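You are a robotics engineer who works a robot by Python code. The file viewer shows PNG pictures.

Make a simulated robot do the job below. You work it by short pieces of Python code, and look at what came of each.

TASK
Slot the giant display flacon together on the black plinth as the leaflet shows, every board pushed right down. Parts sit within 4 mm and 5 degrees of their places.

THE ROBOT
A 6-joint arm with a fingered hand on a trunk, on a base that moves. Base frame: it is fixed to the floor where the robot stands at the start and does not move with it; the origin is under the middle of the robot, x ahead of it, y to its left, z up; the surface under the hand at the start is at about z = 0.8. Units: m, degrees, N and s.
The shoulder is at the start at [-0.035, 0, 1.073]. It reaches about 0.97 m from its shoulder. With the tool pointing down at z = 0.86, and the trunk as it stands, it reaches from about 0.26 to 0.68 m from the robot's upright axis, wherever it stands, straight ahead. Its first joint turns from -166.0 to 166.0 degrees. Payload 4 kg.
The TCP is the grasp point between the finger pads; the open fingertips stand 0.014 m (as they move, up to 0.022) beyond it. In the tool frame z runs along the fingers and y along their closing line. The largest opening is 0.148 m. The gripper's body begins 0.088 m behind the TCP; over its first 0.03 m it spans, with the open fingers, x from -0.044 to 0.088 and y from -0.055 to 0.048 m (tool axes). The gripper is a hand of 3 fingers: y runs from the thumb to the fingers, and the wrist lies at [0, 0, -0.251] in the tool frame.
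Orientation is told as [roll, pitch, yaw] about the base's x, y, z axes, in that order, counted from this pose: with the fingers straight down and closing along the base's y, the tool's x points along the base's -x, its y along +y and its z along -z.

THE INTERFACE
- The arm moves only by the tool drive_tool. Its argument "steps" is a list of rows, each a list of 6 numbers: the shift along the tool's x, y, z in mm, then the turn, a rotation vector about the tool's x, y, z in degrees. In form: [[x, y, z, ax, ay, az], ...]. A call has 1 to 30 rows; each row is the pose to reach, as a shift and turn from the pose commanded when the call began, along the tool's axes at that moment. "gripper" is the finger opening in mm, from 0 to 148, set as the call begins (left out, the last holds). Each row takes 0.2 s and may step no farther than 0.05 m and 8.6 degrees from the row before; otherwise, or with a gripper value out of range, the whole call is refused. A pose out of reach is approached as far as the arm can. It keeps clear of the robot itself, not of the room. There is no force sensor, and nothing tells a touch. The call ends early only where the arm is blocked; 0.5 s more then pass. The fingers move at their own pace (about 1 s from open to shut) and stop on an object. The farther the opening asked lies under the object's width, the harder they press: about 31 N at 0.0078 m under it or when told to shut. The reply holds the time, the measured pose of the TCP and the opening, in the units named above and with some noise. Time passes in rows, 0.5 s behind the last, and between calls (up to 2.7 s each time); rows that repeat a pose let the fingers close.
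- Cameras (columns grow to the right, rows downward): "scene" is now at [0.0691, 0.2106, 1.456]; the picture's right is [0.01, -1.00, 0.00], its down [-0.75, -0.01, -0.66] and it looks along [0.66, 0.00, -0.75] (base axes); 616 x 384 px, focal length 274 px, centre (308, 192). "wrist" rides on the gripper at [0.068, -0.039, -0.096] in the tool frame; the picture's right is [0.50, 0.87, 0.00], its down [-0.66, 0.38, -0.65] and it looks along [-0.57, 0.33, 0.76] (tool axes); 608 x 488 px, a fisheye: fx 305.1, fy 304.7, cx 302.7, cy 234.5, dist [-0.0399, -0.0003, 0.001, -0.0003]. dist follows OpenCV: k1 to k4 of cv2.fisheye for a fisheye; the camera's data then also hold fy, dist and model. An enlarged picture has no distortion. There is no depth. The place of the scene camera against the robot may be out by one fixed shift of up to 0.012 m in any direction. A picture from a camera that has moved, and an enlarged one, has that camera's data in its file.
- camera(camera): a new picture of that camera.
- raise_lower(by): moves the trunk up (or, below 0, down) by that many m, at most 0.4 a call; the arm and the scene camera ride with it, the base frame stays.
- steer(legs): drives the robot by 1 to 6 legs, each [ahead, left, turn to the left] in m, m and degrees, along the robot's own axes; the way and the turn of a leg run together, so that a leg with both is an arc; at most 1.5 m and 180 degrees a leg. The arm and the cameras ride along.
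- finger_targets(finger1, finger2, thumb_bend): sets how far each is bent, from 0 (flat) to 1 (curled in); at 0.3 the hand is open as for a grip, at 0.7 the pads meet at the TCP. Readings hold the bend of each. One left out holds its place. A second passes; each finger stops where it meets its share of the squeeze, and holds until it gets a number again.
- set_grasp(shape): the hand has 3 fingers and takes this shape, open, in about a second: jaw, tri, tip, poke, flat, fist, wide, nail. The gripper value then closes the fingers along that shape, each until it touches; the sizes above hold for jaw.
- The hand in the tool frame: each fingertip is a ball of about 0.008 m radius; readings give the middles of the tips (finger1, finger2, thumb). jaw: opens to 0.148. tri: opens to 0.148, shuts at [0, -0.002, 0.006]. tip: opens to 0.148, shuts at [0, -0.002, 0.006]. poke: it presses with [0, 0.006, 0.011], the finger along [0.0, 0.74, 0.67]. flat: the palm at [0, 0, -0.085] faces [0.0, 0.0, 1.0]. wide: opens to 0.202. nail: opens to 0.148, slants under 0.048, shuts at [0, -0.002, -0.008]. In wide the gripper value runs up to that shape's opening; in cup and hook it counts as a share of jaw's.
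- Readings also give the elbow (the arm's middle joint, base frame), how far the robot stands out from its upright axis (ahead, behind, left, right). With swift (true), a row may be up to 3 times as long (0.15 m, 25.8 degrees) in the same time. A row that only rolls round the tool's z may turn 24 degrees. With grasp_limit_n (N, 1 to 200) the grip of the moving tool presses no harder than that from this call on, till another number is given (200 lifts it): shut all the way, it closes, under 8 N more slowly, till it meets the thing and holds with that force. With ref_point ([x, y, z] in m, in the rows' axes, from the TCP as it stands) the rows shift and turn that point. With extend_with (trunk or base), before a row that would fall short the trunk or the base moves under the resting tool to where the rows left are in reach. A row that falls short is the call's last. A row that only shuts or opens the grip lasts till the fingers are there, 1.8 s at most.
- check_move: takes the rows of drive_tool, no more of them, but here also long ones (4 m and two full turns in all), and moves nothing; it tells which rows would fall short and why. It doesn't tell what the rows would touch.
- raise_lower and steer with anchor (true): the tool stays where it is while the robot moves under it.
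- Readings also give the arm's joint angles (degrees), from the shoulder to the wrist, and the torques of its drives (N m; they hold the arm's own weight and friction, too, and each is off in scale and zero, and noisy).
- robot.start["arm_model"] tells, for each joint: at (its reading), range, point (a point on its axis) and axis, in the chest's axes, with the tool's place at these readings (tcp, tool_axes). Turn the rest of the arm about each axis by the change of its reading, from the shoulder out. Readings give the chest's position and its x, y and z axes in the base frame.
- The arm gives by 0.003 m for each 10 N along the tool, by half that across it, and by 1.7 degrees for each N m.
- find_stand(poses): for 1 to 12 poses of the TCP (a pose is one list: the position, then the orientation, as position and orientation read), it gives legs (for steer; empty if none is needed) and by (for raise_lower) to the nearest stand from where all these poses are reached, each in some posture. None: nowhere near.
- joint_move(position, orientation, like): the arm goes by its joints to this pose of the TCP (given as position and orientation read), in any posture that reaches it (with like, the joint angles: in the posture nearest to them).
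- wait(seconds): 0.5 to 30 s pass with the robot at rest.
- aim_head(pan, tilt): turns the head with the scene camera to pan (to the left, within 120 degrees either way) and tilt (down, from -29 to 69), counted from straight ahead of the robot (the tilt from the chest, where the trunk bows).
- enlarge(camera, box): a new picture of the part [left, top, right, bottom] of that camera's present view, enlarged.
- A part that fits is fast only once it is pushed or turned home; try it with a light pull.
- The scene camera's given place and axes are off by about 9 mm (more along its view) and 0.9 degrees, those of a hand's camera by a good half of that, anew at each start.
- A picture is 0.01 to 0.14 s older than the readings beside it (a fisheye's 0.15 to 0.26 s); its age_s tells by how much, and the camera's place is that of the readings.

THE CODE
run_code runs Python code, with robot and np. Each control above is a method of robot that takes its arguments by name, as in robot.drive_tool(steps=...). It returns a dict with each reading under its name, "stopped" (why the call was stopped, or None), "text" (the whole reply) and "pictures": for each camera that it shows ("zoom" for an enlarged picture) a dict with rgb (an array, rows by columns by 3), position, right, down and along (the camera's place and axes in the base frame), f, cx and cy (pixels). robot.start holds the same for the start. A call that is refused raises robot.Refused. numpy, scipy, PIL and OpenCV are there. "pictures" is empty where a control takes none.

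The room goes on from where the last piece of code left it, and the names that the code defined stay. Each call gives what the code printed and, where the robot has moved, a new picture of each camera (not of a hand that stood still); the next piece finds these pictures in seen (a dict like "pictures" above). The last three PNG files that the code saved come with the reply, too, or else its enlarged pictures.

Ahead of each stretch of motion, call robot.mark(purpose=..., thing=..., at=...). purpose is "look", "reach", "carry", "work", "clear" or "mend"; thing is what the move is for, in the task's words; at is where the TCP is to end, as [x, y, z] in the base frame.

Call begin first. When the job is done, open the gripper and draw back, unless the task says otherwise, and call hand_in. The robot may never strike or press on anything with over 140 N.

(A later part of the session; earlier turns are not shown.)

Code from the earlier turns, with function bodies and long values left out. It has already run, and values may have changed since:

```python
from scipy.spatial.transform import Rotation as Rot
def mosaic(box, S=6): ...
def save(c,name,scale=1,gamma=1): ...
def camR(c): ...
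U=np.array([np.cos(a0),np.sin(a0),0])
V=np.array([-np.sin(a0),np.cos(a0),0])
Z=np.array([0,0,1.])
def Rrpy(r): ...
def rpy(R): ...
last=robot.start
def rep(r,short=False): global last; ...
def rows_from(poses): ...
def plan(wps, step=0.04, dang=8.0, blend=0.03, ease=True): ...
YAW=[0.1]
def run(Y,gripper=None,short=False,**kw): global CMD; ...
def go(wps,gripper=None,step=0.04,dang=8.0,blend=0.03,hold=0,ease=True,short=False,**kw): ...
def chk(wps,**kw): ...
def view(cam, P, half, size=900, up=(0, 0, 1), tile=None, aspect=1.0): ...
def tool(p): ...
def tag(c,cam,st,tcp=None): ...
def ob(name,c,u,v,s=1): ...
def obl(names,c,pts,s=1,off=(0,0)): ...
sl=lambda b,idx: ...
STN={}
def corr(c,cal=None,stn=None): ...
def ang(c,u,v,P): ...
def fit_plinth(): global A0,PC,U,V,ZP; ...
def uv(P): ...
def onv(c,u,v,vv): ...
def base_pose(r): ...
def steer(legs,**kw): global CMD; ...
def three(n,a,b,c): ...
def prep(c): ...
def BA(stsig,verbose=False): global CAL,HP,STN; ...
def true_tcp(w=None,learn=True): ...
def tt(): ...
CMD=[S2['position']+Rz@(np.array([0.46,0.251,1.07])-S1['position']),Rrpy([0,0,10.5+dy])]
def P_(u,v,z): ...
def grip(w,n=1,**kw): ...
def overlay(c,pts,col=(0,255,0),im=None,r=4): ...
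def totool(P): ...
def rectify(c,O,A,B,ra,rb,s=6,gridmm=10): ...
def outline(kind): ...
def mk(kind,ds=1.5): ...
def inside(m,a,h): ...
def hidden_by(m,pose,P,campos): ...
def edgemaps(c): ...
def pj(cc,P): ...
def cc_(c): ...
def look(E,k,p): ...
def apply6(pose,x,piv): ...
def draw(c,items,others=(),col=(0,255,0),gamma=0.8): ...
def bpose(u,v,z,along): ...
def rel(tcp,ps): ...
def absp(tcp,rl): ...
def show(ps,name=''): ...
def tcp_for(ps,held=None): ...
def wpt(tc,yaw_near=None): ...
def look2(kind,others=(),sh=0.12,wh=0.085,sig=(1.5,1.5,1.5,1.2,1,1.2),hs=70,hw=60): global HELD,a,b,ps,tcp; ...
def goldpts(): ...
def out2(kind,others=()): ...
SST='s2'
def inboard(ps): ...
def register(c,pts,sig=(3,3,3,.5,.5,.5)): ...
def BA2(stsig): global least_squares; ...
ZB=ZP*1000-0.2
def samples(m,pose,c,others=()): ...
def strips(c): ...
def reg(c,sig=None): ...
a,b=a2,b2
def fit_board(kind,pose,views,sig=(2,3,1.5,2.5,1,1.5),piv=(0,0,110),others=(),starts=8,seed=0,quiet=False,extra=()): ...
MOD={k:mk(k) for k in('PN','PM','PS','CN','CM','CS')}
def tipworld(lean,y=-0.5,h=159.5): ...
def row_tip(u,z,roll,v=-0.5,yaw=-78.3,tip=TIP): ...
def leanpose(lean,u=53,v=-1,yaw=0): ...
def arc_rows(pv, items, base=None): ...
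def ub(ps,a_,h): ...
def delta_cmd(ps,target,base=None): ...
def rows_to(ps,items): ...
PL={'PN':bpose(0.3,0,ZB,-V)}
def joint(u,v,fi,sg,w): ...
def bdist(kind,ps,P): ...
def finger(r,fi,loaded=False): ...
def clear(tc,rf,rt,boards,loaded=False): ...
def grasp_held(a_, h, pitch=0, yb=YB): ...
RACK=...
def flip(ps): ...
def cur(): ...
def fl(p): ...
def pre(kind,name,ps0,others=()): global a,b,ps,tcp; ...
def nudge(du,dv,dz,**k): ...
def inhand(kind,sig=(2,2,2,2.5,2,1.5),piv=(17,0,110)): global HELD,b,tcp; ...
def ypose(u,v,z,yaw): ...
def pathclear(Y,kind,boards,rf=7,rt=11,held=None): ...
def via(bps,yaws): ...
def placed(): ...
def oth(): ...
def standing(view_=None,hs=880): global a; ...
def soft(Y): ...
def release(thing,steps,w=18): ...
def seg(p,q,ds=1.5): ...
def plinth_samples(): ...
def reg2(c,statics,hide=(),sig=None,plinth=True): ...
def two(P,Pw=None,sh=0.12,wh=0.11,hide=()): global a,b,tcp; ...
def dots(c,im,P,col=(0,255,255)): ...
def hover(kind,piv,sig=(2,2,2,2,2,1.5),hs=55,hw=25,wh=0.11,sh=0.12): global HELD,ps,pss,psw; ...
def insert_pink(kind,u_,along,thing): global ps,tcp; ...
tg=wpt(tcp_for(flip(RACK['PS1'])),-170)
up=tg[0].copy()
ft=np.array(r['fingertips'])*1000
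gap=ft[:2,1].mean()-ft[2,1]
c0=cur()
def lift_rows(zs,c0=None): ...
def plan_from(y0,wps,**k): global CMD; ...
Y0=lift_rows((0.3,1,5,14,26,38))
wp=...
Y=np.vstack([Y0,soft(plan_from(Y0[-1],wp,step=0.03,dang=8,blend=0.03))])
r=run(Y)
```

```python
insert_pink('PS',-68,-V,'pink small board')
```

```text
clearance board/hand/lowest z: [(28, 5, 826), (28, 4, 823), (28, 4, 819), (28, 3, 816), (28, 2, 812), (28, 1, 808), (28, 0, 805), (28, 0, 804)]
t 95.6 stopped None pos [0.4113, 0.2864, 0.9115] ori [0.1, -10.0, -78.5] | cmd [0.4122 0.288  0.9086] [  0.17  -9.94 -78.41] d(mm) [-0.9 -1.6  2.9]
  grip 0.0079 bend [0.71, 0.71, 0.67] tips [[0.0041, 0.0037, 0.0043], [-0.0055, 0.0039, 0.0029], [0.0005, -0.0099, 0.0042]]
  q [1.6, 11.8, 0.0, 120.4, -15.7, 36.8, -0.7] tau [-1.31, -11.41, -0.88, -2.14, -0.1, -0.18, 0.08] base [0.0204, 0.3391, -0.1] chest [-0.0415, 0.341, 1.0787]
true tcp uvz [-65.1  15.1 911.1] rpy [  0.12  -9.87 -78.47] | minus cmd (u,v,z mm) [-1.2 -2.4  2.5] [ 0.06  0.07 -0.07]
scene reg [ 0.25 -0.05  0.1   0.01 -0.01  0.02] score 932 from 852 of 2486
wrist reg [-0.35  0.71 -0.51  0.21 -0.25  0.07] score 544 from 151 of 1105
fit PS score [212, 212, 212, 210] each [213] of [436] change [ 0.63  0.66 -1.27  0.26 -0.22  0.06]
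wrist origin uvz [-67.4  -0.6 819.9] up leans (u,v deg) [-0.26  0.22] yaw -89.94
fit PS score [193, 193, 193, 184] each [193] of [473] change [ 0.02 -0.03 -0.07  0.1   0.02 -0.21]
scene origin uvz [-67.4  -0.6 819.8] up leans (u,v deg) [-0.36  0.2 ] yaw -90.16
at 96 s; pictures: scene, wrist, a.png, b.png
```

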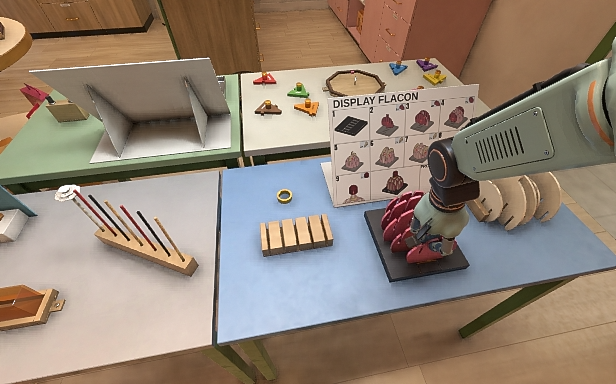

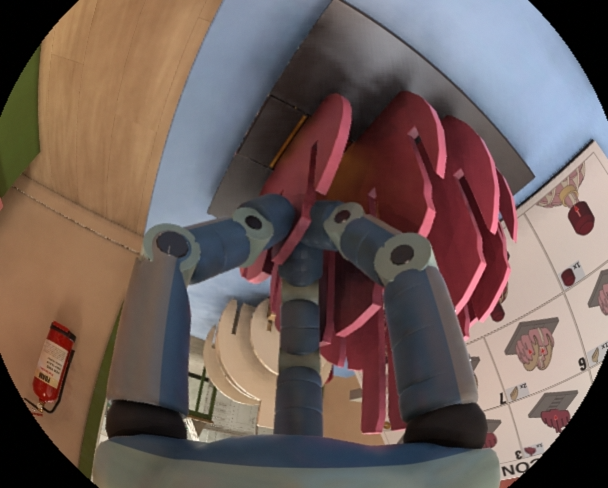

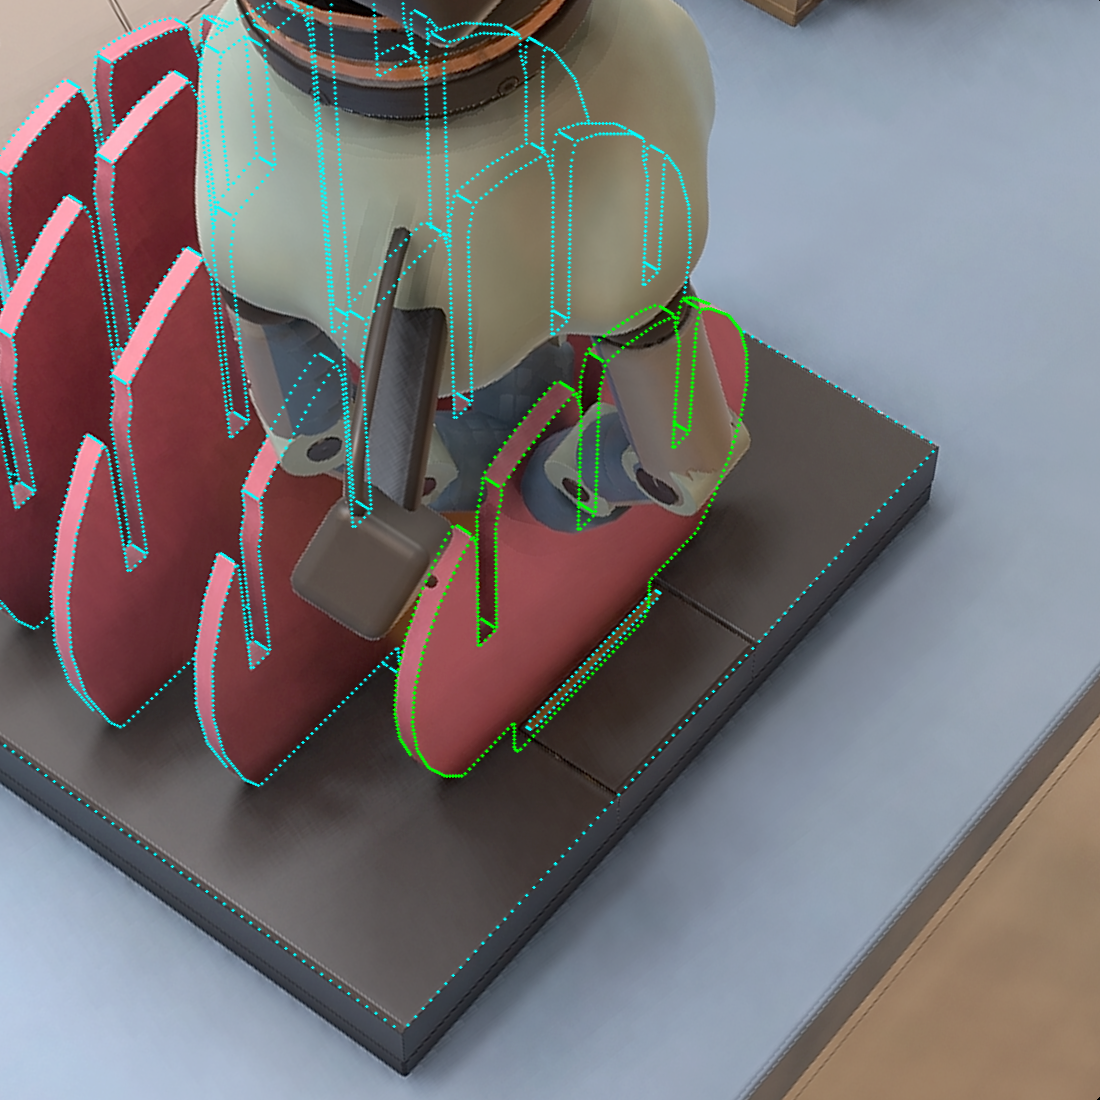

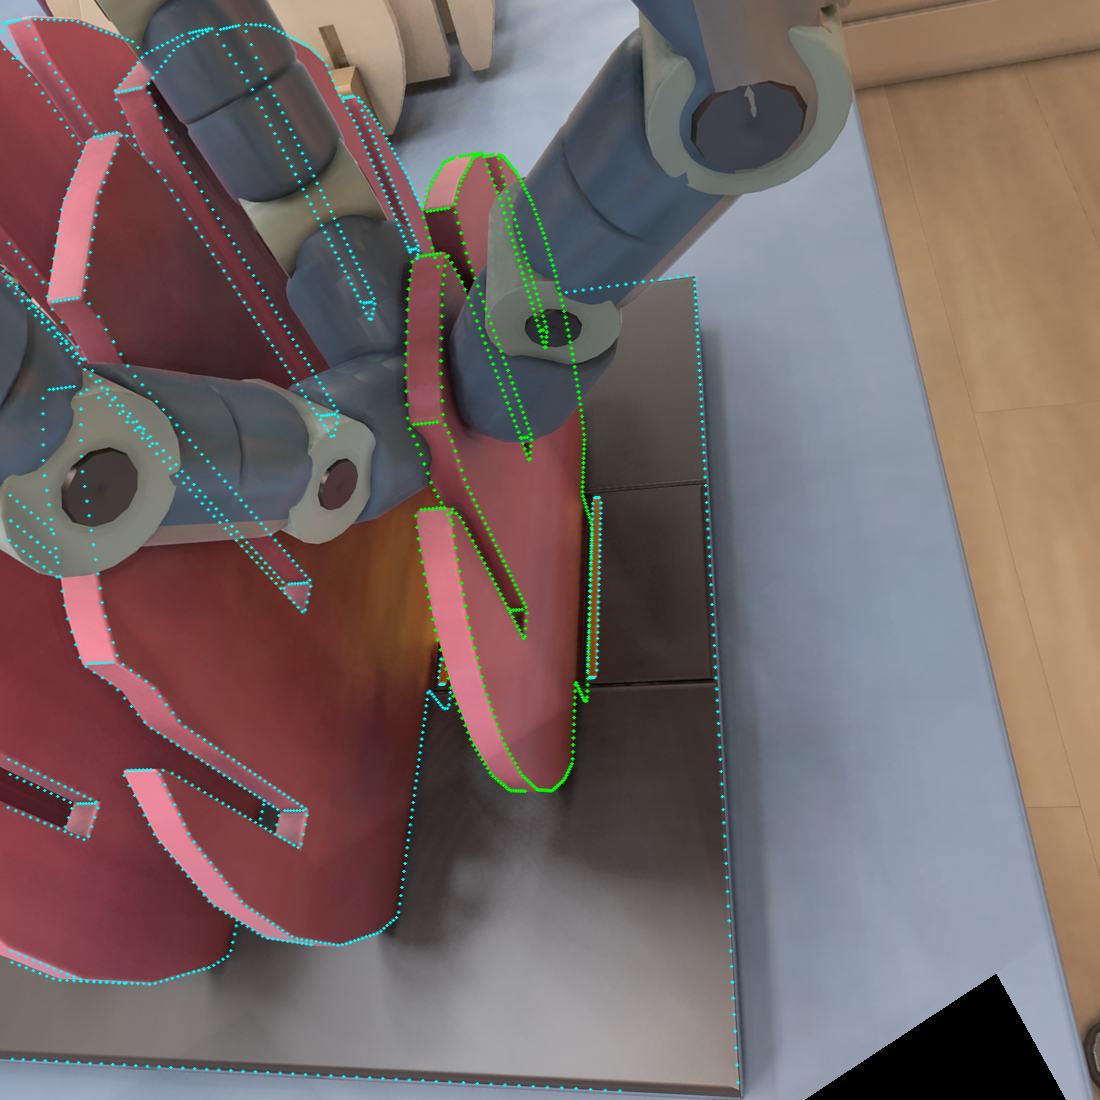

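```python
import inspect
PL['PS5']=bpose(-67.6,-0.4,ZB,-V)
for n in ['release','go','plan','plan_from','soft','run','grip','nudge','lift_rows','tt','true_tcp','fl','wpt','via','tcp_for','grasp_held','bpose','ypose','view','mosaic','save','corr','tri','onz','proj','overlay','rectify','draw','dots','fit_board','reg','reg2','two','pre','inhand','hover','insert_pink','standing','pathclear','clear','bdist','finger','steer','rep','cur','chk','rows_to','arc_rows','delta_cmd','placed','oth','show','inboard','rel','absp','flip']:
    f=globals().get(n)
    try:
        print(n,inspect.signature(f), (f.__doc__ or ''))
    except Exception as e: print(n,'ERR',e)
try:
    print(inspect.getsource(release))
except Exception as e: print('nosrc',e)
print(CMD,YAW)
print(PL.keys(),RACK if not isinstance(RACK,dict) else RACK.keys())
```

```text
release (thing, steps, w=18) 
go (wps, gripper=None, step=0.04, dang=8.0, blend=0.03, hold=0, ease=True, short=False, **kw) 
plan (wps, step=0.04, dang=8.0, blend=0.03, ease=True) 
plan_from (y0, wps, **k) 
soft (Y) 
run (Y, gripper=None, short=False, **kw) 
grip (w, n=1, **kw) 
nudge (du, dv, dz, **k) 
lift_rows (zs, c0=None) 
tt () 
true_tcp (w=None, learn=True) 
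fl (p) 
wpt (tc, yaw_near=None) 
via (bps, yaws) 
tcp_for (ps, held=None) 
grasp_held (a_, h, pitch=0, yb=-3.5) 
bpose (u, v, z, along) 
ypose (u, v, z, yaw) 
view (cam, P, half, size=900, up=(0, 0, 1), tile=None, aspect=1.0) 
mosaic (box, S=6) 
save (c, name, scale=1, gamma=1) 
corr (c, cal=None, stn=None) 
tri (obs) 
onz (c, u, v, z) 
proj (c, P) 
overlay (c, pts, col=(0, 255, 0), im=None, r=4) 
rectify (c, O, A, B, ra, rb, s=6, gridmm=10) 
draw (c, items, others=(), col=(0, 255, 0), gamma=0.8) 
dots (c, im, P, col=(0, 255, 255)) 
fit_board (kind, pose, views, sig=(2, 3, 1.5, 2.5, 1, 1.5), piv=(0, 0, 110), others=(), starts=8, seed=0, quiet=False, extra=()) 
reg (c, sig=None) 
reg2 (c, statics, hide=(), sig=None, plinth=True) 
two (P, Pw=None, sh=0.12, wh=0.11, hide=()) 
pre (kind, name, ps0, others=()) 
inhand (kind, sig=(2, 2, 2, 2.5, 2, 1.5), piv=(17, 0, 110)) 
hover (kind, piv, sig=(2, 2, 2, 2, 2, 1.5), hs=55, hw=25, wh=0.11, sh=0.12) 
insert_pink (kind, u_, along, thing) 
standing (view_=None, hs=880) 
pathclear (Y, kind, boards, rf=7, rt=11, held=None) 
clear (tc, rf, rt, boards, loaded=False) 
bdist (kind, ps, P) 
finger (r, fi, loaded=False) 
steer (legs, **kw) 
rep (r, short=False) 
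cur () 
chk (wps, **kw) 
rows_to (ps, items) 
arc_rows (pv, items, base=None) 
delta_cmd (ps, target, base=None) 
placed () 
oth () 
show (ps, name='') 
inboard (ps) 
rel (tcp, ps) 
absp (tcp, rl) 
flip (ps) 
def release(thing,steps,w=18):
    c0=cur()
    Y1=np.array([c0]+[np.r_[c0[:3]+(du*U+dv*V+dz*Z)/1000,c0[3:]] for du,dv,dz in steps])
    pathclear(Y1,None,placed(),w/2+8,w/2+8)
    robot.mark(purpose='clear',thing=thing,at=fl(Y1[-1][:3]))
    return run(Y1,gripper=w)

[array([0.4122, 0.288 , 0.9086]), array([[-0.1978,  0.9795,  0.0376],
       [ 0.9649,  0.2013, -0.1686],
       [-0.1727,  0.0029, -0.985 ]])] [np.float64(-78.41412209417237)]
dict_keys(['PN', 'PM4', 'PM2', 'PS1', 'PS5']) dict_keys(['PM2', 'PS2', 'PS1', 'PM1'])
at 96 s; pictures: none, as the robot has not moved
```

```python
r=release('pink small board',((0,0,8),(0,0,21),(-6,-3,34),(-16,-12,48)),18)
out=standing()
save(a,'a.png',gamma=0.8)
```

```text
clearance board/hand/lowest z: [(0, -3, 0), (0, -3, 0), (0, -1, 0), (0, 4, 0), (0, 15, 0)]
t 97.7 stopped None pos [0.398, 0.2722, 0.9575] ori [0.0, -9.9, -78.5] | cmd [0.3987 0.2732 0.9566] [  0.17  -9.94 -78.41] d(mm) [-0.7 -1.   0.9]
  grip 0.0181 bend [0.65, 0.66, 0.65] tips [[0.015, 0.0087, 0.0052], [-0.0133, 0.0083, 0.005], [-0.0003, -0.0176, 0.0056]]
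  q [4.0, 5.2, 0.0, 120.6, -13.0, 42.6, -6.1] tau [-1.35, -12.48, -1.06, -5.04, -0.21, -0.12, 0.02] base [0.0204, 0.3391, -0.1] chest [-0.0413, 0.341, 1.0786]
scene not registered 0
PN origin uvz [  0.6   0.3 820.1] up leans (u,v deg) [-0.16  0.02] yaw -89.98
PM4 origin uvz [-33.6   0.5 820.1] up leans (u,v deg) [-0.16  0.08] yaw -89.91
PM2 origin uvz [ 34.3   0.4 820.1] up leans (u,v deg) [-0.16  0.13] yaw 90.02
PS1 origin uvz [ 68.5   0.2 820.1] up leans (u,v deg) [0.04 0.06] yaw 90.06
PS5 origin uvz [-67.5   0.  820.1] up leans (u,v deg) [-0.18  0.14] yaw -90.01
at 98 s; pictures: scene, wrist, a.png
```

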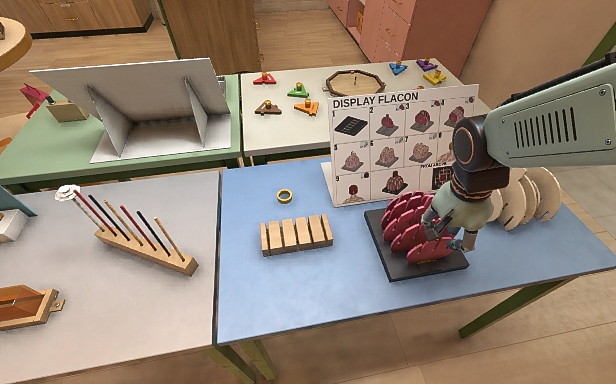

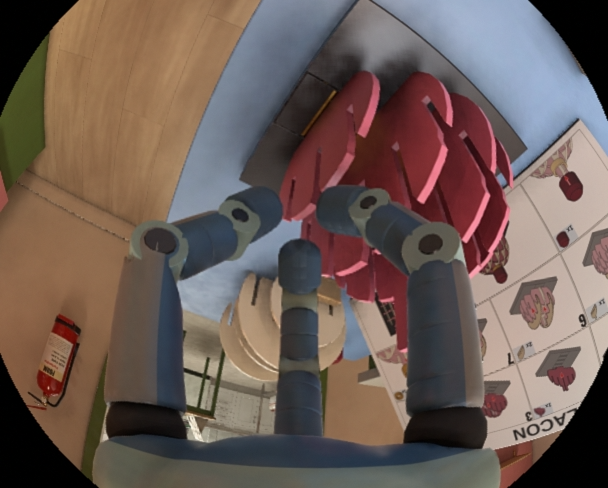

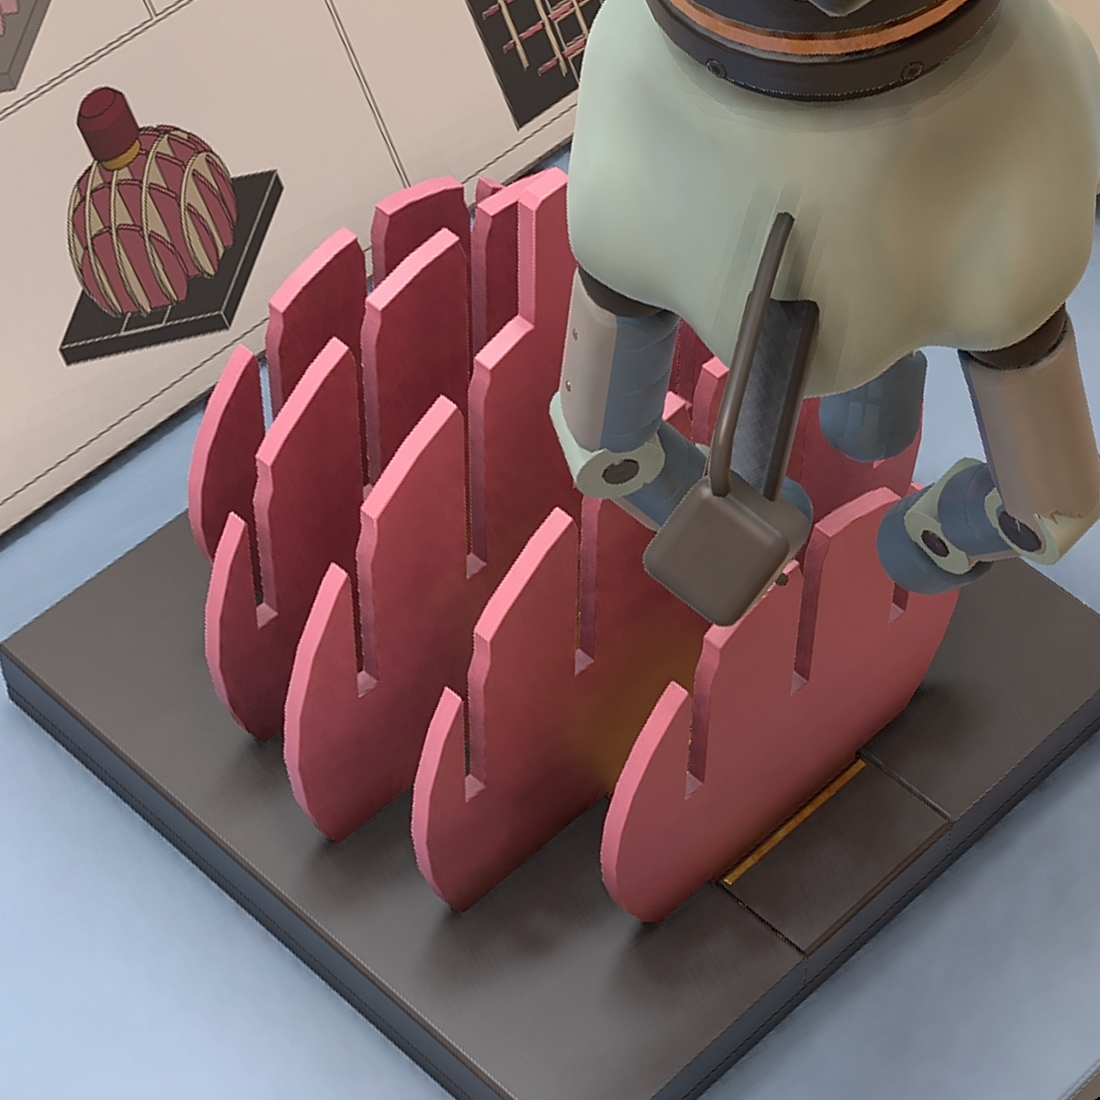

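```python
def topof(kind,a_):
    O=MOD[kind]['O']; m=MOD[kind]; hs=np.arange(175,30,-0.25); return hs[np.argmax(inside(m,np.full_like(hs,a_),hs))]
def edge_dist(kind,a_,h):
    S=MOD[kind]['S']; return np.hypot(S[:,0]-a_,S[:,1]-h).min()
def minrel(kind,v,al,a_,h,pitch,boards,need=8.5,w=16):
    held=grasp_held(a_,h,pitch,-2)
    best=None
    for d in np.arange(50,-1,-1.):
        tc=tcp_for(bpose(0,v,ZB+d,al),held)
        c=min(min(x[0] for x in clear(tc,7,11,boards,True)),min(x[0] for x in clear(tc,w/2+8,w/2+8,boards)))
        if c<need: break
        best=d
    return best
B0=placed(); CNp=('CN',bpose(0,0,ZB,U)); CMs=[('CM',bpose(0,s*34,ZB,U)) for s in(-1,1)]
for kind,v,boards in (('CN',0,B0),('CM',-34,B0+[CNp]),('CS',-68,B0+[CNp]+CMs)):
    for al,nm in((U,'fingers +v (inward)'),(-U,'thumb +v (inward)')):
        if kind=='CN' and al is not U: continue
        print(kind,nm)
        for a_ in (0,-8,-12,-17,-22,-26):
            if kind=='CN' and a_ in(-8,-12): continue
            h=topof(kind,a_)-(9 if kind!='CN' or a_==0 else 10)
            print('  a',a_,'h',h,[(p,minrel(kind,v,al,a_,h,p,boards)) for p in(-45,-30,-15,0,15,30,45)])
held=grasp_held(0,150,20,-2); tc=tcp_for(bpose(0,0,ZB,U),held); print('pitch +20: tool z in (u,v,z)',tc[1][:,2]@U,tc[1][:,2]@V,tc[1][2,2],'tool y',tc[1][:,1]@V)
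```

```text
CN fingers +v (inward)
  a 0 h 155.0 [(-45, np.float64(24.0)), (-30, np.float64(21.0)), (-15, np.float64(19.0)), (0, np.float64(18.0)), (15, np.float64(19.0)), (30, np.float64(21.0)), (45, np.float64(23.0))]
  a -17 h 118.25 [(-45, None), (-30, None), (-15, None), (0, None), (15, None), (30, np.float64(47.0)), (45, np.float64(43.0))]
  a -22 h 116.75 [(-45, None), (-30, None), (-15, None), (0, None), (15, np.float64(50.0)), (30, np.float64(44.0)), (45, np.float64(25.0))]
  a -26 h 115.75 [(-45, None), (-30, None), (-15, None), (0, None), (15, np.float64(44.0)), (30, np.float64(29.0)), (45, np.float64(26.0))]
CM fingers +v (inward)
  a 0 h 114.25 [(-45, np.float64(36.0)), (-30, np.float64(23.0)), (-15, np.float64(21.0)), (0, np.float64(19.0)), (15, np.float64(21.0)), (30, np.float64(23.0)), (45, np.float64(36.0))]
  a -8 h 113.5 [(-45, None), (-30, None), (-15, None), (0, np.float64(43.0)), (15, np.float64(47.0)), (30, np.float64(45.0)), (45, np.float64(42.0))]
  a -12 h 113.0 [(-45, None), (-30, None), (-15, None), (0, None), (15, np.float64(49.0)), (30, np.float64(46.0)), (45, np.float64(43.0))]
  a -17 h 112.5 [(-45, None), (-30, None), (-15, None), (0, None), (15, np.float64(49.0)), (30, np.float64(45.0)), (45, np.float64(39.0))]
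  a -22 h 110.75 [(-45, None), (-30, None), (-15, None), (0, None), (15, np.float64(48.0)), (30, np.float64(41.0)), (45, np.float64(29.0))]
  a -26 h 109.75 [(-45, None), (-30, None), (-15, None), (0, None), (15, np.float64(46.0)), (30, np.float64(34.0)), (45, np.float64(29.0))]
CM thumb +v (inward)
  a 0 h 114.25 [(-45, None), (-30, None), (-15, None), (0, None), (15, None), (30, None), (45, None)]
  a -8 h 113.5 [(-45, None), (-30, None), (-15, None), (0, None), (15, None), (30, None), (45, None)]
  a -12 h 113.0 [(-45, None), (-30, None), (-15, np.float64(49.0)), (0, np.float64(47.0)), (15, np.float64(48.0)), (30, np.float64(48.0)), (45, np.float64(48.0))]
  a -17 h 112.5 [(-45, None), (-30, np.float64(49.0)), (-15, np.float64(48.0)), (0, np.float64(47.0)), (15, np.float64(45.0)), (30, np.float64(43.0)), (45, np.float64(17.0))]
  a -22 h 110.75 [(-45, None), (-30, None), (-15, np.float64(48.0)), (0, np.float64(44.0)), (15, np.float64(14.0)), (30, np.float64(17.0)), (45, np.float64(20.0))]
  a -26 h 109.75 [(-45, None), (-30, np.float64(49.0)), (-15, np.float64(45.0)), (0, np.float64(18.0)), (15, np.float64(18.0)), (30, np.float64(18.0)), (45, np.float64(21.0))]
CS fingers +v (inward)
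  a 0 h 89.75 [(-45, np.float64(37.0)), (-30, np.float64(29.0)), (-15, np.float64(27.0)), (0, np.float64(26.0)), (15, np.float64(27.0)), (30, np.float64(29.0)), (45, np.float64(37.0))]
  a -8 h 89.25 [(-45, np.float64(41.0)), (-30, np.float64(37.0)), (-15, np.float64(34.0)), (0, np.float64(30.0)), (15, np.float64(26.0)), (30, np.float64(30.0)), (45, np.float64(38.0))]
  a -12 h 88.75 [(-45, np.float64(43.0)), (-30, np.float64(38.0)), (-15, np.float64(35.0)), (0, np.float64(31.0)), (15, np.float64(28.0)), (30, np.float64(30.0)), (45, np.float64(37.0))]
  a -17 h 87.25 [(-45, np.float64(46.0)), (-30, np.float64(40.0)), (-15, np.float64(36.0)), (0, np.float64(32.0)), (15, np.float64(29.0)), (30, np.float64(32.0)), (45, np.float64(37.0))]
  a -22 h 85.75 [(-45, np.float64(48.0)), (-30, np.float64(42.0)), (-15, np.float64(37.0)), (0, np.float64(32.0)), (15, np.float64(29.0)), (30, np.float64(33.0)), (45, np.float64(37.0))]
  a -26 h 83.75 [(-45, None), (-30, np.float64(43.0)), (-15, np.float64(37.0)), (0, np.float64(32.0)), (15, np.float64(30.0)), (30, np.float64(34.0)), (45, np.float64(38.0))]
CS thumb +v (inward)
  a 0 h 89.75 [(-45, np.float64(33.0)), (-30, np.float64(33.0)), (-15, np.float64(33.0)), (0, np.float64(33.0)), (15, np.float64(33.0)), (30, np.float64(33.0)), (45, np.float64(33.0))]
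  a -8 h 89.25 [(-45, np.float64(34.0)), (-30, np.float64(32.0)), (-15, np.float64(35.0)), (0, np.float64(31.0)), (15, np.float64(31.0)), (30, np.float64(32.0)), (45, np.float64(32.0))]
  a -12 h 88.75 [(-45, np.float64(34.0)), (-30, np.float64(32.0)), (-15, np.float64(36.0)), (0, np.float64(30.0)), (15, np.float64(30.0)), (30, np.float64(31.0)), (45, np.float64(32.0))]
  a -17 h 87.25 [(-45, np.float64(35.0)), (-30, np.float64(41.0)), (-15, np.float64(37.0)), (0, np.float64(31.0)), (15, np.float64(31.0)), (30, np.float64(31.0)), (45, np.float64(32.0))]
  a -22 h 85.75 [(-45, np.float64(36.0)), (-30, np.float64(43.0)), (-15, np.float64(32.0)), (0, np.float64(31.0)), (15, np.float64(30.0)), (30, np.float64(31.0)), (45, np.float64(32.0))]
  a -26 h 83.75 [(-45, None), (-30, np.float64(45.0)), (-15, np.float64(33.0)), (0, np.float64(32.0)), (15, np.float64(31.0)), (30, np.float64(31.0)), (45, np.float64(32.0))]
pitch +20: tool z in (u,v,z) 0.34202014332566866 -1.3320868403053829e-18 -0.9396926207859083 tool y 0.9999999999999999
at 98 s; pictures: none, as the robot has not moved
```

```python
for i in range(3):
    p=robot.camera(camera='scene')['pictures']['scene']; print(p['position'],p['right'],p['along'])
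def pz(u,v,z,yaw): return fl(P_(u,v,z))+[0.,0.,float(yaw)]
L=[pz(60,-372,924,A0),pz(60,-372,1000,A0),pz(60,-372,1000,A0-180),pz(60,-264,1100,A0),pz(0,0,1160,A0),pz(0,68,930,A0-180),pz(0,-68,930,A0)]
print(robot.find_stand(poses=L)['text'])
print(robot.find_stand(poses=L+[pz(204,313,815,A0)])['text'])
print(robot.find_stand(poses=[pz(204,313,815,A0),pz(0,0,1020,A0)])['text'])
print(robot.find_stand(poses=[pz(230,-420,830,A0),pz(0,0,1050,A0)])['text'])
print(last['stands out'],last['elbow'] if 'elbow' in last else last.keys())
```

```text
[0.0916 0.5505 1.4559] [ 0.0054 -1.      0.    ] [ 0.6564  0.0036 -0.7544]
[0.0916 0.5505 1.4559] [ 0.0054 -1.      0.    ] [ 0.6564  0.0036 -0.7544]
[0.0916 0.5505 1.4559] [ 0.0054 -1.      0.    ] [ 0.6564  0.0036 -0.7544]
legs: [[0.15, -0.15, 0.0]]
by: 0.0
legs: [[0.225, -0.15, 0.0]]
by: 0.0
legs: [[0.15, 0.0, 0.0]]
by: 0.0
legs: [[0.225, -0.225, 0.0]]
by: 0.0
[0.422, 0.302, 0.334, 0.26] [0.1213, 0.3357, 1.4258]
at 98 s; pictures: scene, wrist
```

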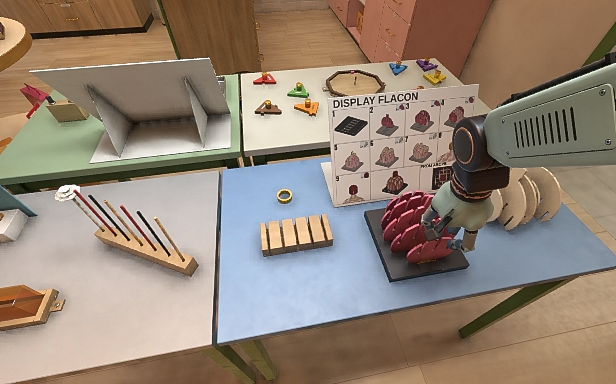

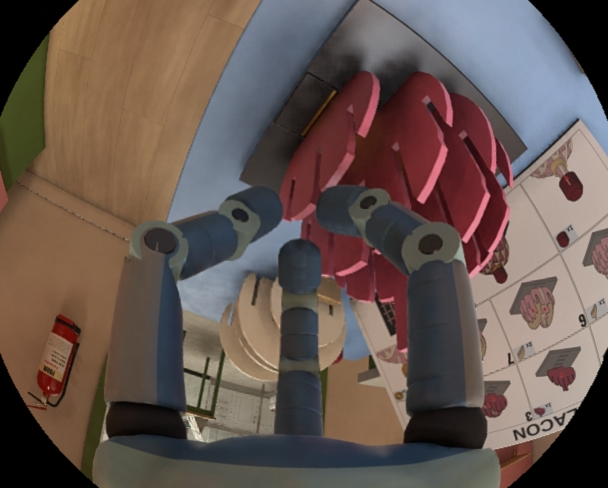

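```python
def chkposes(L,shift=(0,0)):
    poses=[(P_(u,v,z)-np.r_[shift,0],Rrpy([0,0,yaw])) for u,v,z,yaw in L]
    print(robot.check_move(steps=rows_from(poses))['text'])
for sh in((0.05,-0.17),(0.04,-0.22)):
    print(sh,uv(np.array([0.0204+sh[0],0.3391+sh[1],0])))
    chkposes([(60,-264,1060,A0),(60,-264,960,A0),(60,-264,1100,A0),(0,0,1170,A0),(0,0,990,A0),(60,-372,1060,A0-90),(60,-372,1000,A0-170),(60,-372,924,A0-179),(60,-372,1060,A0-179),(0,34,1130,A0-179),(0,68,930,A0-179)],sh)
print(robot.start['arm_model'])
```

```text
(0.05, -0.17) [-421.8  -36.3    0. ]
every row is in reach
fingertips at the last pose, as now bent (base frame): [[0.432, 0.512, 0.925], [0.403, 0.507, 0.926], [0.412, 0.535, 0.925]]
(0.04, -0.22) [-440.8  -83.6    0. ]
every row is in reach
fingertips at the last pose, as now bent (base frame): [[0.442, 0.562, 0.925], [0.413, 0.557, 0.926], [0.422, 0.585, 0.925]]
{'at': [7.89, 13.45, 0.0, 97.41, 1.54, 59.52, -98.55], 'range': [[-164.0, 164.0], [-84.0, 118.0], [0.0, 0.0], [2.0, 147.0], [-164.0, 164.0], [-115.0, 115.0], [-172.0, 172.0]], 'point': [[0.03, 0.0, -0.1675], [0.03, 0.0, 0.0], [0.0559, -0.0036, 0.1092], [0.1529, -0.017, 0.3553], [0.2686, -0.0331, 0.3514], [0.4862, -0.0632, 0.2678], [0.498, -0.0632, 0.1988]], 'axis': [[0.0, 0.0, -1.0], [0.1373, 0.9905, 0.0], [0.0, 0.0, 0.0], [0.1373, 0.9905, 0.0], [0.9256, -0.1283, -0.3561], [0.1467, 0.9889, 0.025], [0.1688, -0.0001, -0.9857]], 'slides': [False, False, False, False, False, False, False], 'tcp': [0.5285, -0.0632, 0.0207], 'tool_axes': [[-0.9857, 0.0, -0.1688], [0.0001, 1.0, -0.0001], [0.1688, -0.0001, -0.9857]]}
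at 98 s; pictures: scene, wrist
```

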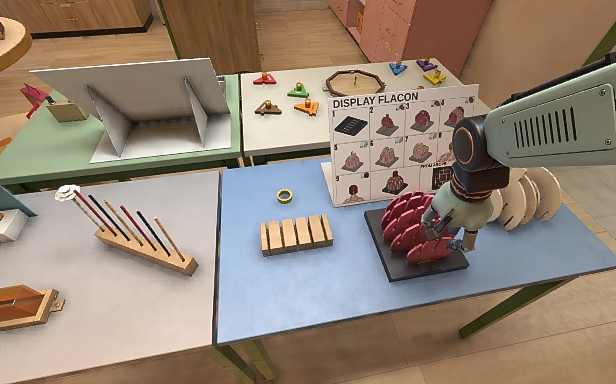

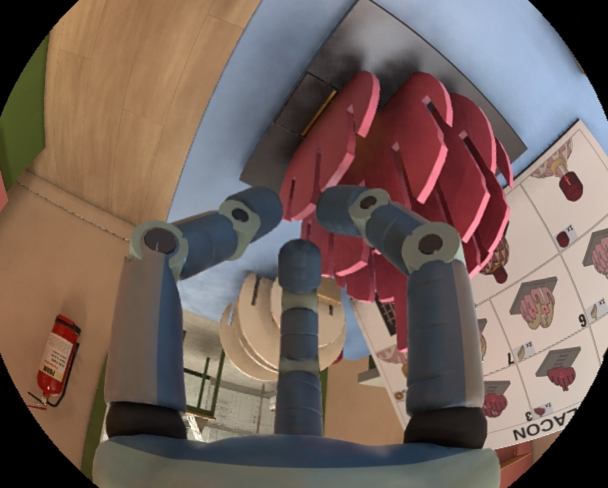

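```python
def scene_pose():
    p=robot.camera(camera='scene')['pictures']['scene']; return np.array(p['position']),np.array(p['right'])
def step(legs):
    global CMD,SST
    p0,r0=scene_pose(); r=robot.steer(legs=legs); p1,r1=scene_pose()
    dy=np.degrees(np.arctan2(r1[1],r1[0])-np.arctan2(r0[1],r0[0])); dy=(dy+180)%360-180
    Rz=Rot.from_euler('z',dy,degrees=True).as_matrix()
    CMD=[p1+Rz@(CMD[0]-p0),Rz@CMD[1]]; YAW[0]+=dy
    print('camera moved',np.round(p1-p0,4),'turn',round(dy,2)); rep(r)
    SST='s%d'%(int(SST[1:])+1); STN[SST]=np.zeros(6); return r
sh=np.array([0.04,-0.19,0])
tgt=P_(60,-261,1035)
wps=[(P_(-78,-8,1012),np.array([0,-6,-58.])),(tgt-sh,np.array([0,0,A0]))]
Y=plan(wps,blend=0.04); pathclear(Y,None,placed(),30,30)
robot.mark(purpose='reach',thing='cream neck board',at=fl(tgt))
r=run(Y,gripper=44,short=True)
if not r['stopped']:
    r=step([[0.04,-0.19,0.0]])
    tt()
```

```text
clearance board/hand/lowest z: [(0, 22, 0), (0, 30, 0), (0, 43, 0), (0, 38, 0), (0, 32, 0), (0, 29, 0), (0, 30, 0), (0, 30, 0), (0, 28, 0), (0, 29, 0), (0, 34, 0), (0, 42, 0), (0, 52, 0)]
t 100.7 stopped None pos [0.5452, 0.2245, 1.0355] ori [0.0, 0.1, 10.8] | cmd [0.5453 0.2271 1.035 ] [ 0.    0.   10.62] d(mm) [-0.1 -2.6  0.5]
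camera moved [ 0.0397 -0.1917  0.    ] turn 0.0
t 103.2 stopped None pos [0.5853, 0.0337, 1.0361] ori [0.0, 0.1, 10.7] | cmd [0.585  0.0354 1.035 ] [ 0.    0.   10.62] d(mm) [ 0.3 -1.7  1.1]
  grip 0.0445 bend [0.58, 0.58, 0.58] tips [[0.0262, 0.0149, 0.006], [-0.0267, 0.0151, 0.0047], [0.0008, -0.0299, 0.006]]
  q [12.4, 22.7, 0.0, 77.7, 2.1, 70.2, -113.8] tau [-0.11, -19.78, -0.84, -6.02, -0.05, -0.2, 0.01] base [0.0615, 0.1478, 0.1] chest [-0.0026, 0.1482, 1.0778]
true tcp uvz [  58.6 -264.3 1037. ] rpy [ 0.04  0.07 10.75] | minus cmd (u,v,z mm) [-0.8 -1.7  2. ] [0.03 0.08 0.13]
at 103 s; pictures: scene, wrist
```

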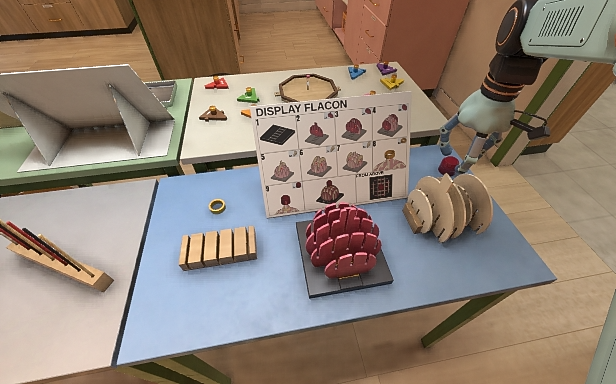

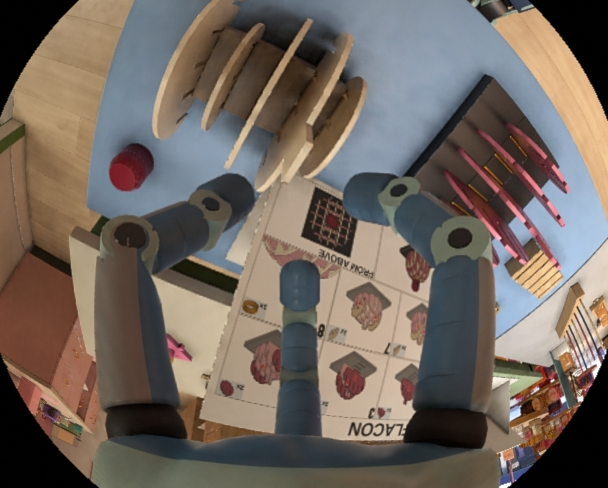

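```python
a=view('scene',P_(0,0,880),0.14,1100); a['st']=SST
reg2(a,placed(),sig=(1,1,1,.08,.08,.08)); STN[SST]=STN[a['st']].copy()
for k,p_ in PL.items():
    q=fit_board(k[:2],p_,[a],sig=(.5,.4,.3,2,.2,.5),piv=(0,0,-3),others=[(MOD[j[:2]],x) for j,x in PL.items() if j!=k],starts=4,quiet=True); show(q,k)
save(dots(a,(255*(a['rgb']/255.)**.8).astype(np.uint8),a['regP']),'a.png')
lf=mosaic((245,85,420,225),7); save(lf,'l.png')
```

```text
scene reg [ 1.2   0.01  0.53 -0.04  0.09  0.06] score 2357 from 1966 of 3439
PN origin uvz [  0.4  -0.2 820.2] up leans (u,v deg) [-0.08  0.03] yaw -89.95
PM4 origin uvz [-34.    0.1 820.2] up leans (u,v deg) [-0.06  0.03] yaw -89.94
PM2 origin uvz [ 34.1   0.1 820.1] up leans (u,v deg) [-0.06  0.07] yaw 90.02
PS1 origin uvz [ 68.3  -0.2 820.2] up leans (u,v deg) [0.12 0.02] yaw 90.08
PS5 origin uvz [-67.6  -0.3 820.1] up leans (u,v deg) [-0.08  0.01] yaw -89.96
at 103 s; pictures: a.png, l.png
```

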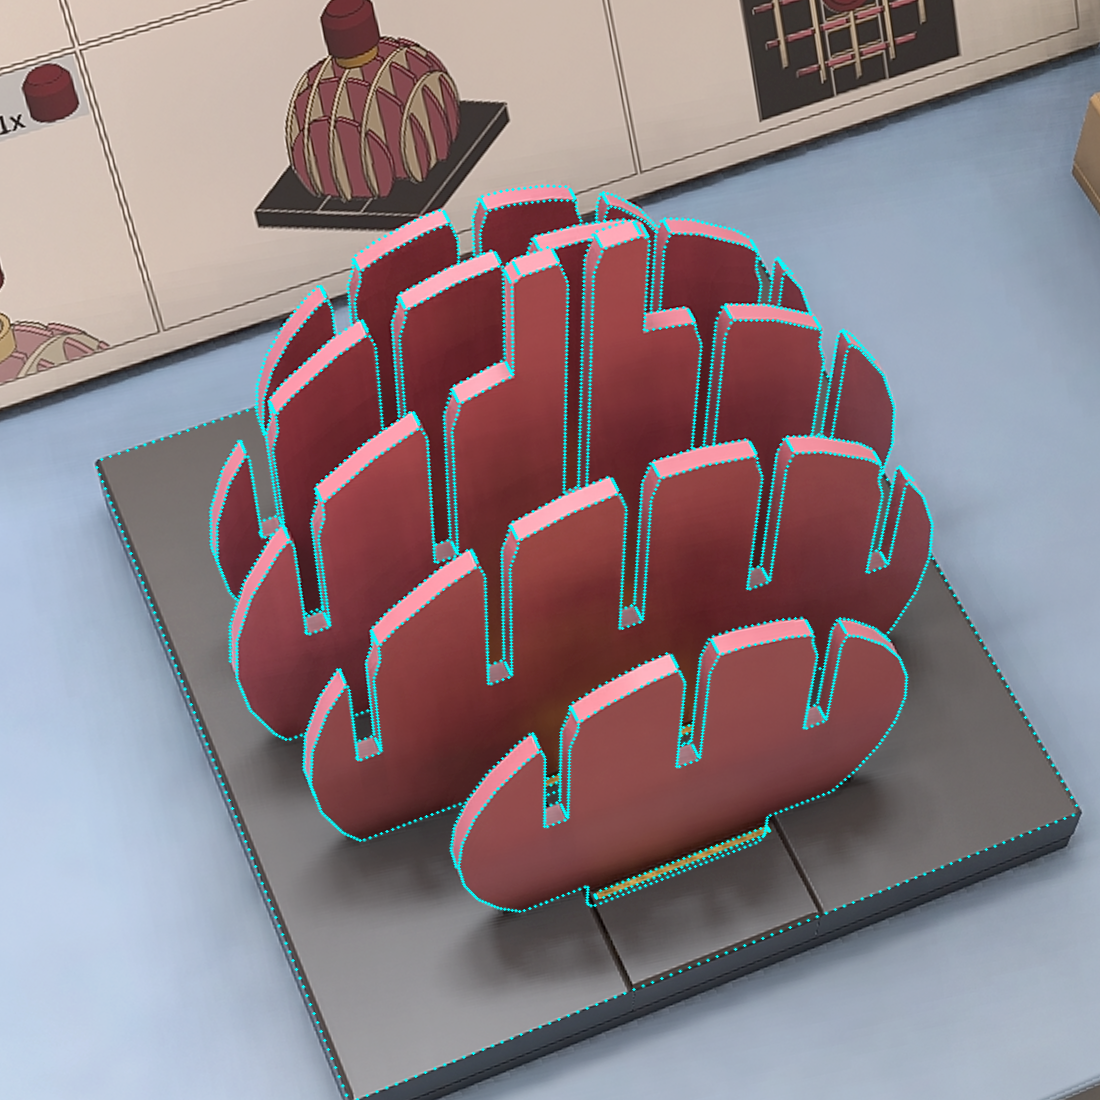

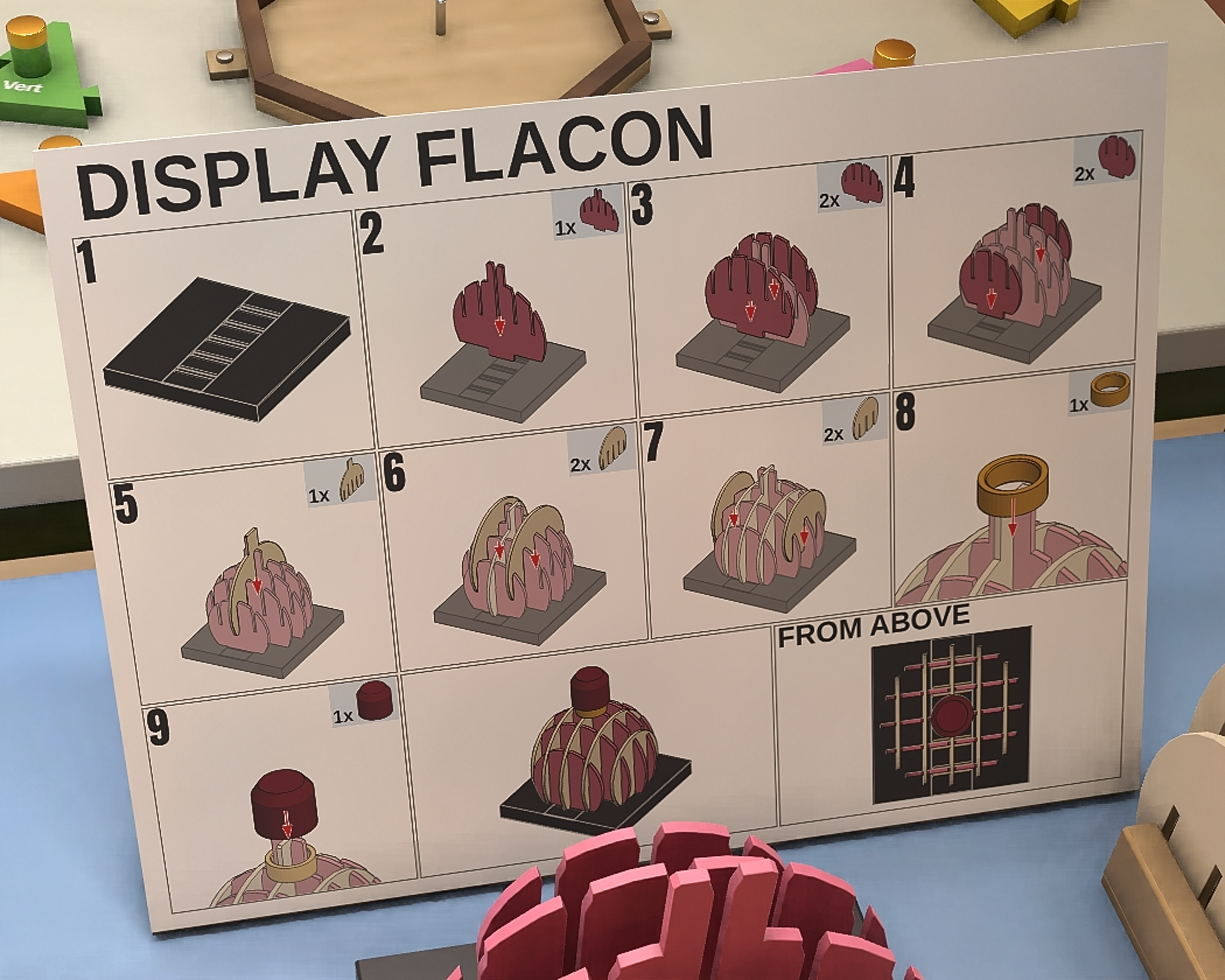

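```python
CR={'CS1':bpose(60.3,-228.4,804.2,U),'CN':bpose(60.3,-264.5,804.2,U),'CM1':bpose(60.3,-300.5,804.2,U),'CS2':bpose(60.3,-336.5,804.2,U),'CM2':bpose(60.3,-372.5,804.2,U)}
def croth(k): return [(MOD[j[:2]],x) for j,x in CR.items() if j!=k]
tcp=true_tcp(learn=False)
a=view('scene',P_(60,-300,880),0.15,1200); a['st']=SST
b=view('wrist',P_(60,-300,890),0.125,1200,up=-tcp[1][:,0]); b['st']=None
CRs={};CRw={}
for k,p_ in CR.items():
    CRs[k]=fit_board(k[:2],p_,[a],sig=(1.5,1,.4,1.5,.3,.5),piv=(0,0,14),others=croth(k),starts=4); show(CRs[k],k+' scene')
    CRw[k]=fit_board(k[:2],p_,[b],sig=(1.5,1.5,1.5,1.2,.3,.5),piv=(0,0,14),others=croth(k),starts=4); show(CRw[k],k+' wrist')
def drawall(c,D):
    im=(255*(c['rgb']/255.)**0.8).astype(np.uint8)
    for k,p_ in D.items():
        Q,_=samples(MOD[k[:2]],p_,cc_(c),[(MOD[j[:2]],x) for j,x in D.items() if j!=k]); dots(c,im,p_[0]+Q@p_[1].T,(0,90,255))
    return im
save(drawall(a,CRs),'a.png'); save(drawall(b,CRw),'b.png')
```

```text
fit CS score [262, 262, 262, 262] each [264] of [475] change [ 0.58 -0.92  0.   -0.69 -0.21  0.14]
CS1 scene origin uvz [  60.9 -229.5  804.2] up leans (u,v deg) [-0.21  0.69] yaw 0.14
fit CS score [158, 158, 158, 158] each [159] of [264] change [-0.29 -0.92  0.11 -0.04  0.   -0.03]
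CS1 wrist origin uvz [  60.  -229.3  804.3] up leans (u,v deg) [0.   0.04] yaw -0.03
fit CN score [484, 484, 484, 484] each [484] of [677] change [ 0.23 -0.34  0.04 -0.17 -0.01  0.03]
CN scene origin uvz [  60.5 -264.9  804.2] up leans (u,v deg) [-0.01  0.17] yaw 0.03
fit CN score [364, 363, 363, 363] each [365] of [587] change [-0.48 -1.28  0.78 -0.09  0.03  0.01]
CN wrist origin uvz [  59.8 -265.8  805. ] up leans (u,v deg) [0.03 0.09] yaw 0.01
fit CM score [207, 207, 207, 207] each [207] of [268] change [ 0.14 -0.41  0.04 -0.12 -0.01 -0.1 ]
CM1 scene origin uvz [  60.4 -300.9  804.2] up leans (u,v deg) [-0.01  0.12] yaw -0.1
fit CM score [447, 447, 447, 447] each [448] of [576] change [-0.61 -1.53  0.45 -0.12 -0.04  0.04]
CM1 wrist origin uvz [  59.7 -302.1  804.7] up leans (u,v deg) [-0.04  0.12] yaw 0.04
fit CS score [132, 132, 132, 132] each [132] of [157] change [ 0.22 -0.29  0.04 -0.07  0.01  0.04]
CS2 scene origin uvz [  60.5 -336.8  804.2] up leans (u,v deg) [0.01 0.07] yaw 0.04
fit CS score [196, 196, 196, 196] each [197] of [293] change [-0.24 -1.72 -0.12 -0.13 -0.01 -0.01]
CS2 wrist origin uvz [  60.1 -338.3  804.1] up leans (u,v deg) [-0.01  0.13] yaw -0.01
fit CM score [322, 322, 322, 322] each [322] of [446] change [ 0.37 -0.52  0.08 -0.18  0.11  0.05]
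CM2 scene origin uvz [  60.6 -373.1  804.3] up leans (u,v deg) [0.11 0.18] yaw 0.05
fit CM score [324, 324, 323, 323] each [325] of [538] change [-0.5  -1.54  1.21 -0.06 -0.06 -0.02]
CM2 wrist origin uvz [  59.8 -374.1  805.4] up leans (u,v deg) [-0.06  0.06] yaw -0.02
at 103 s; pictures: a.png, b.png
```

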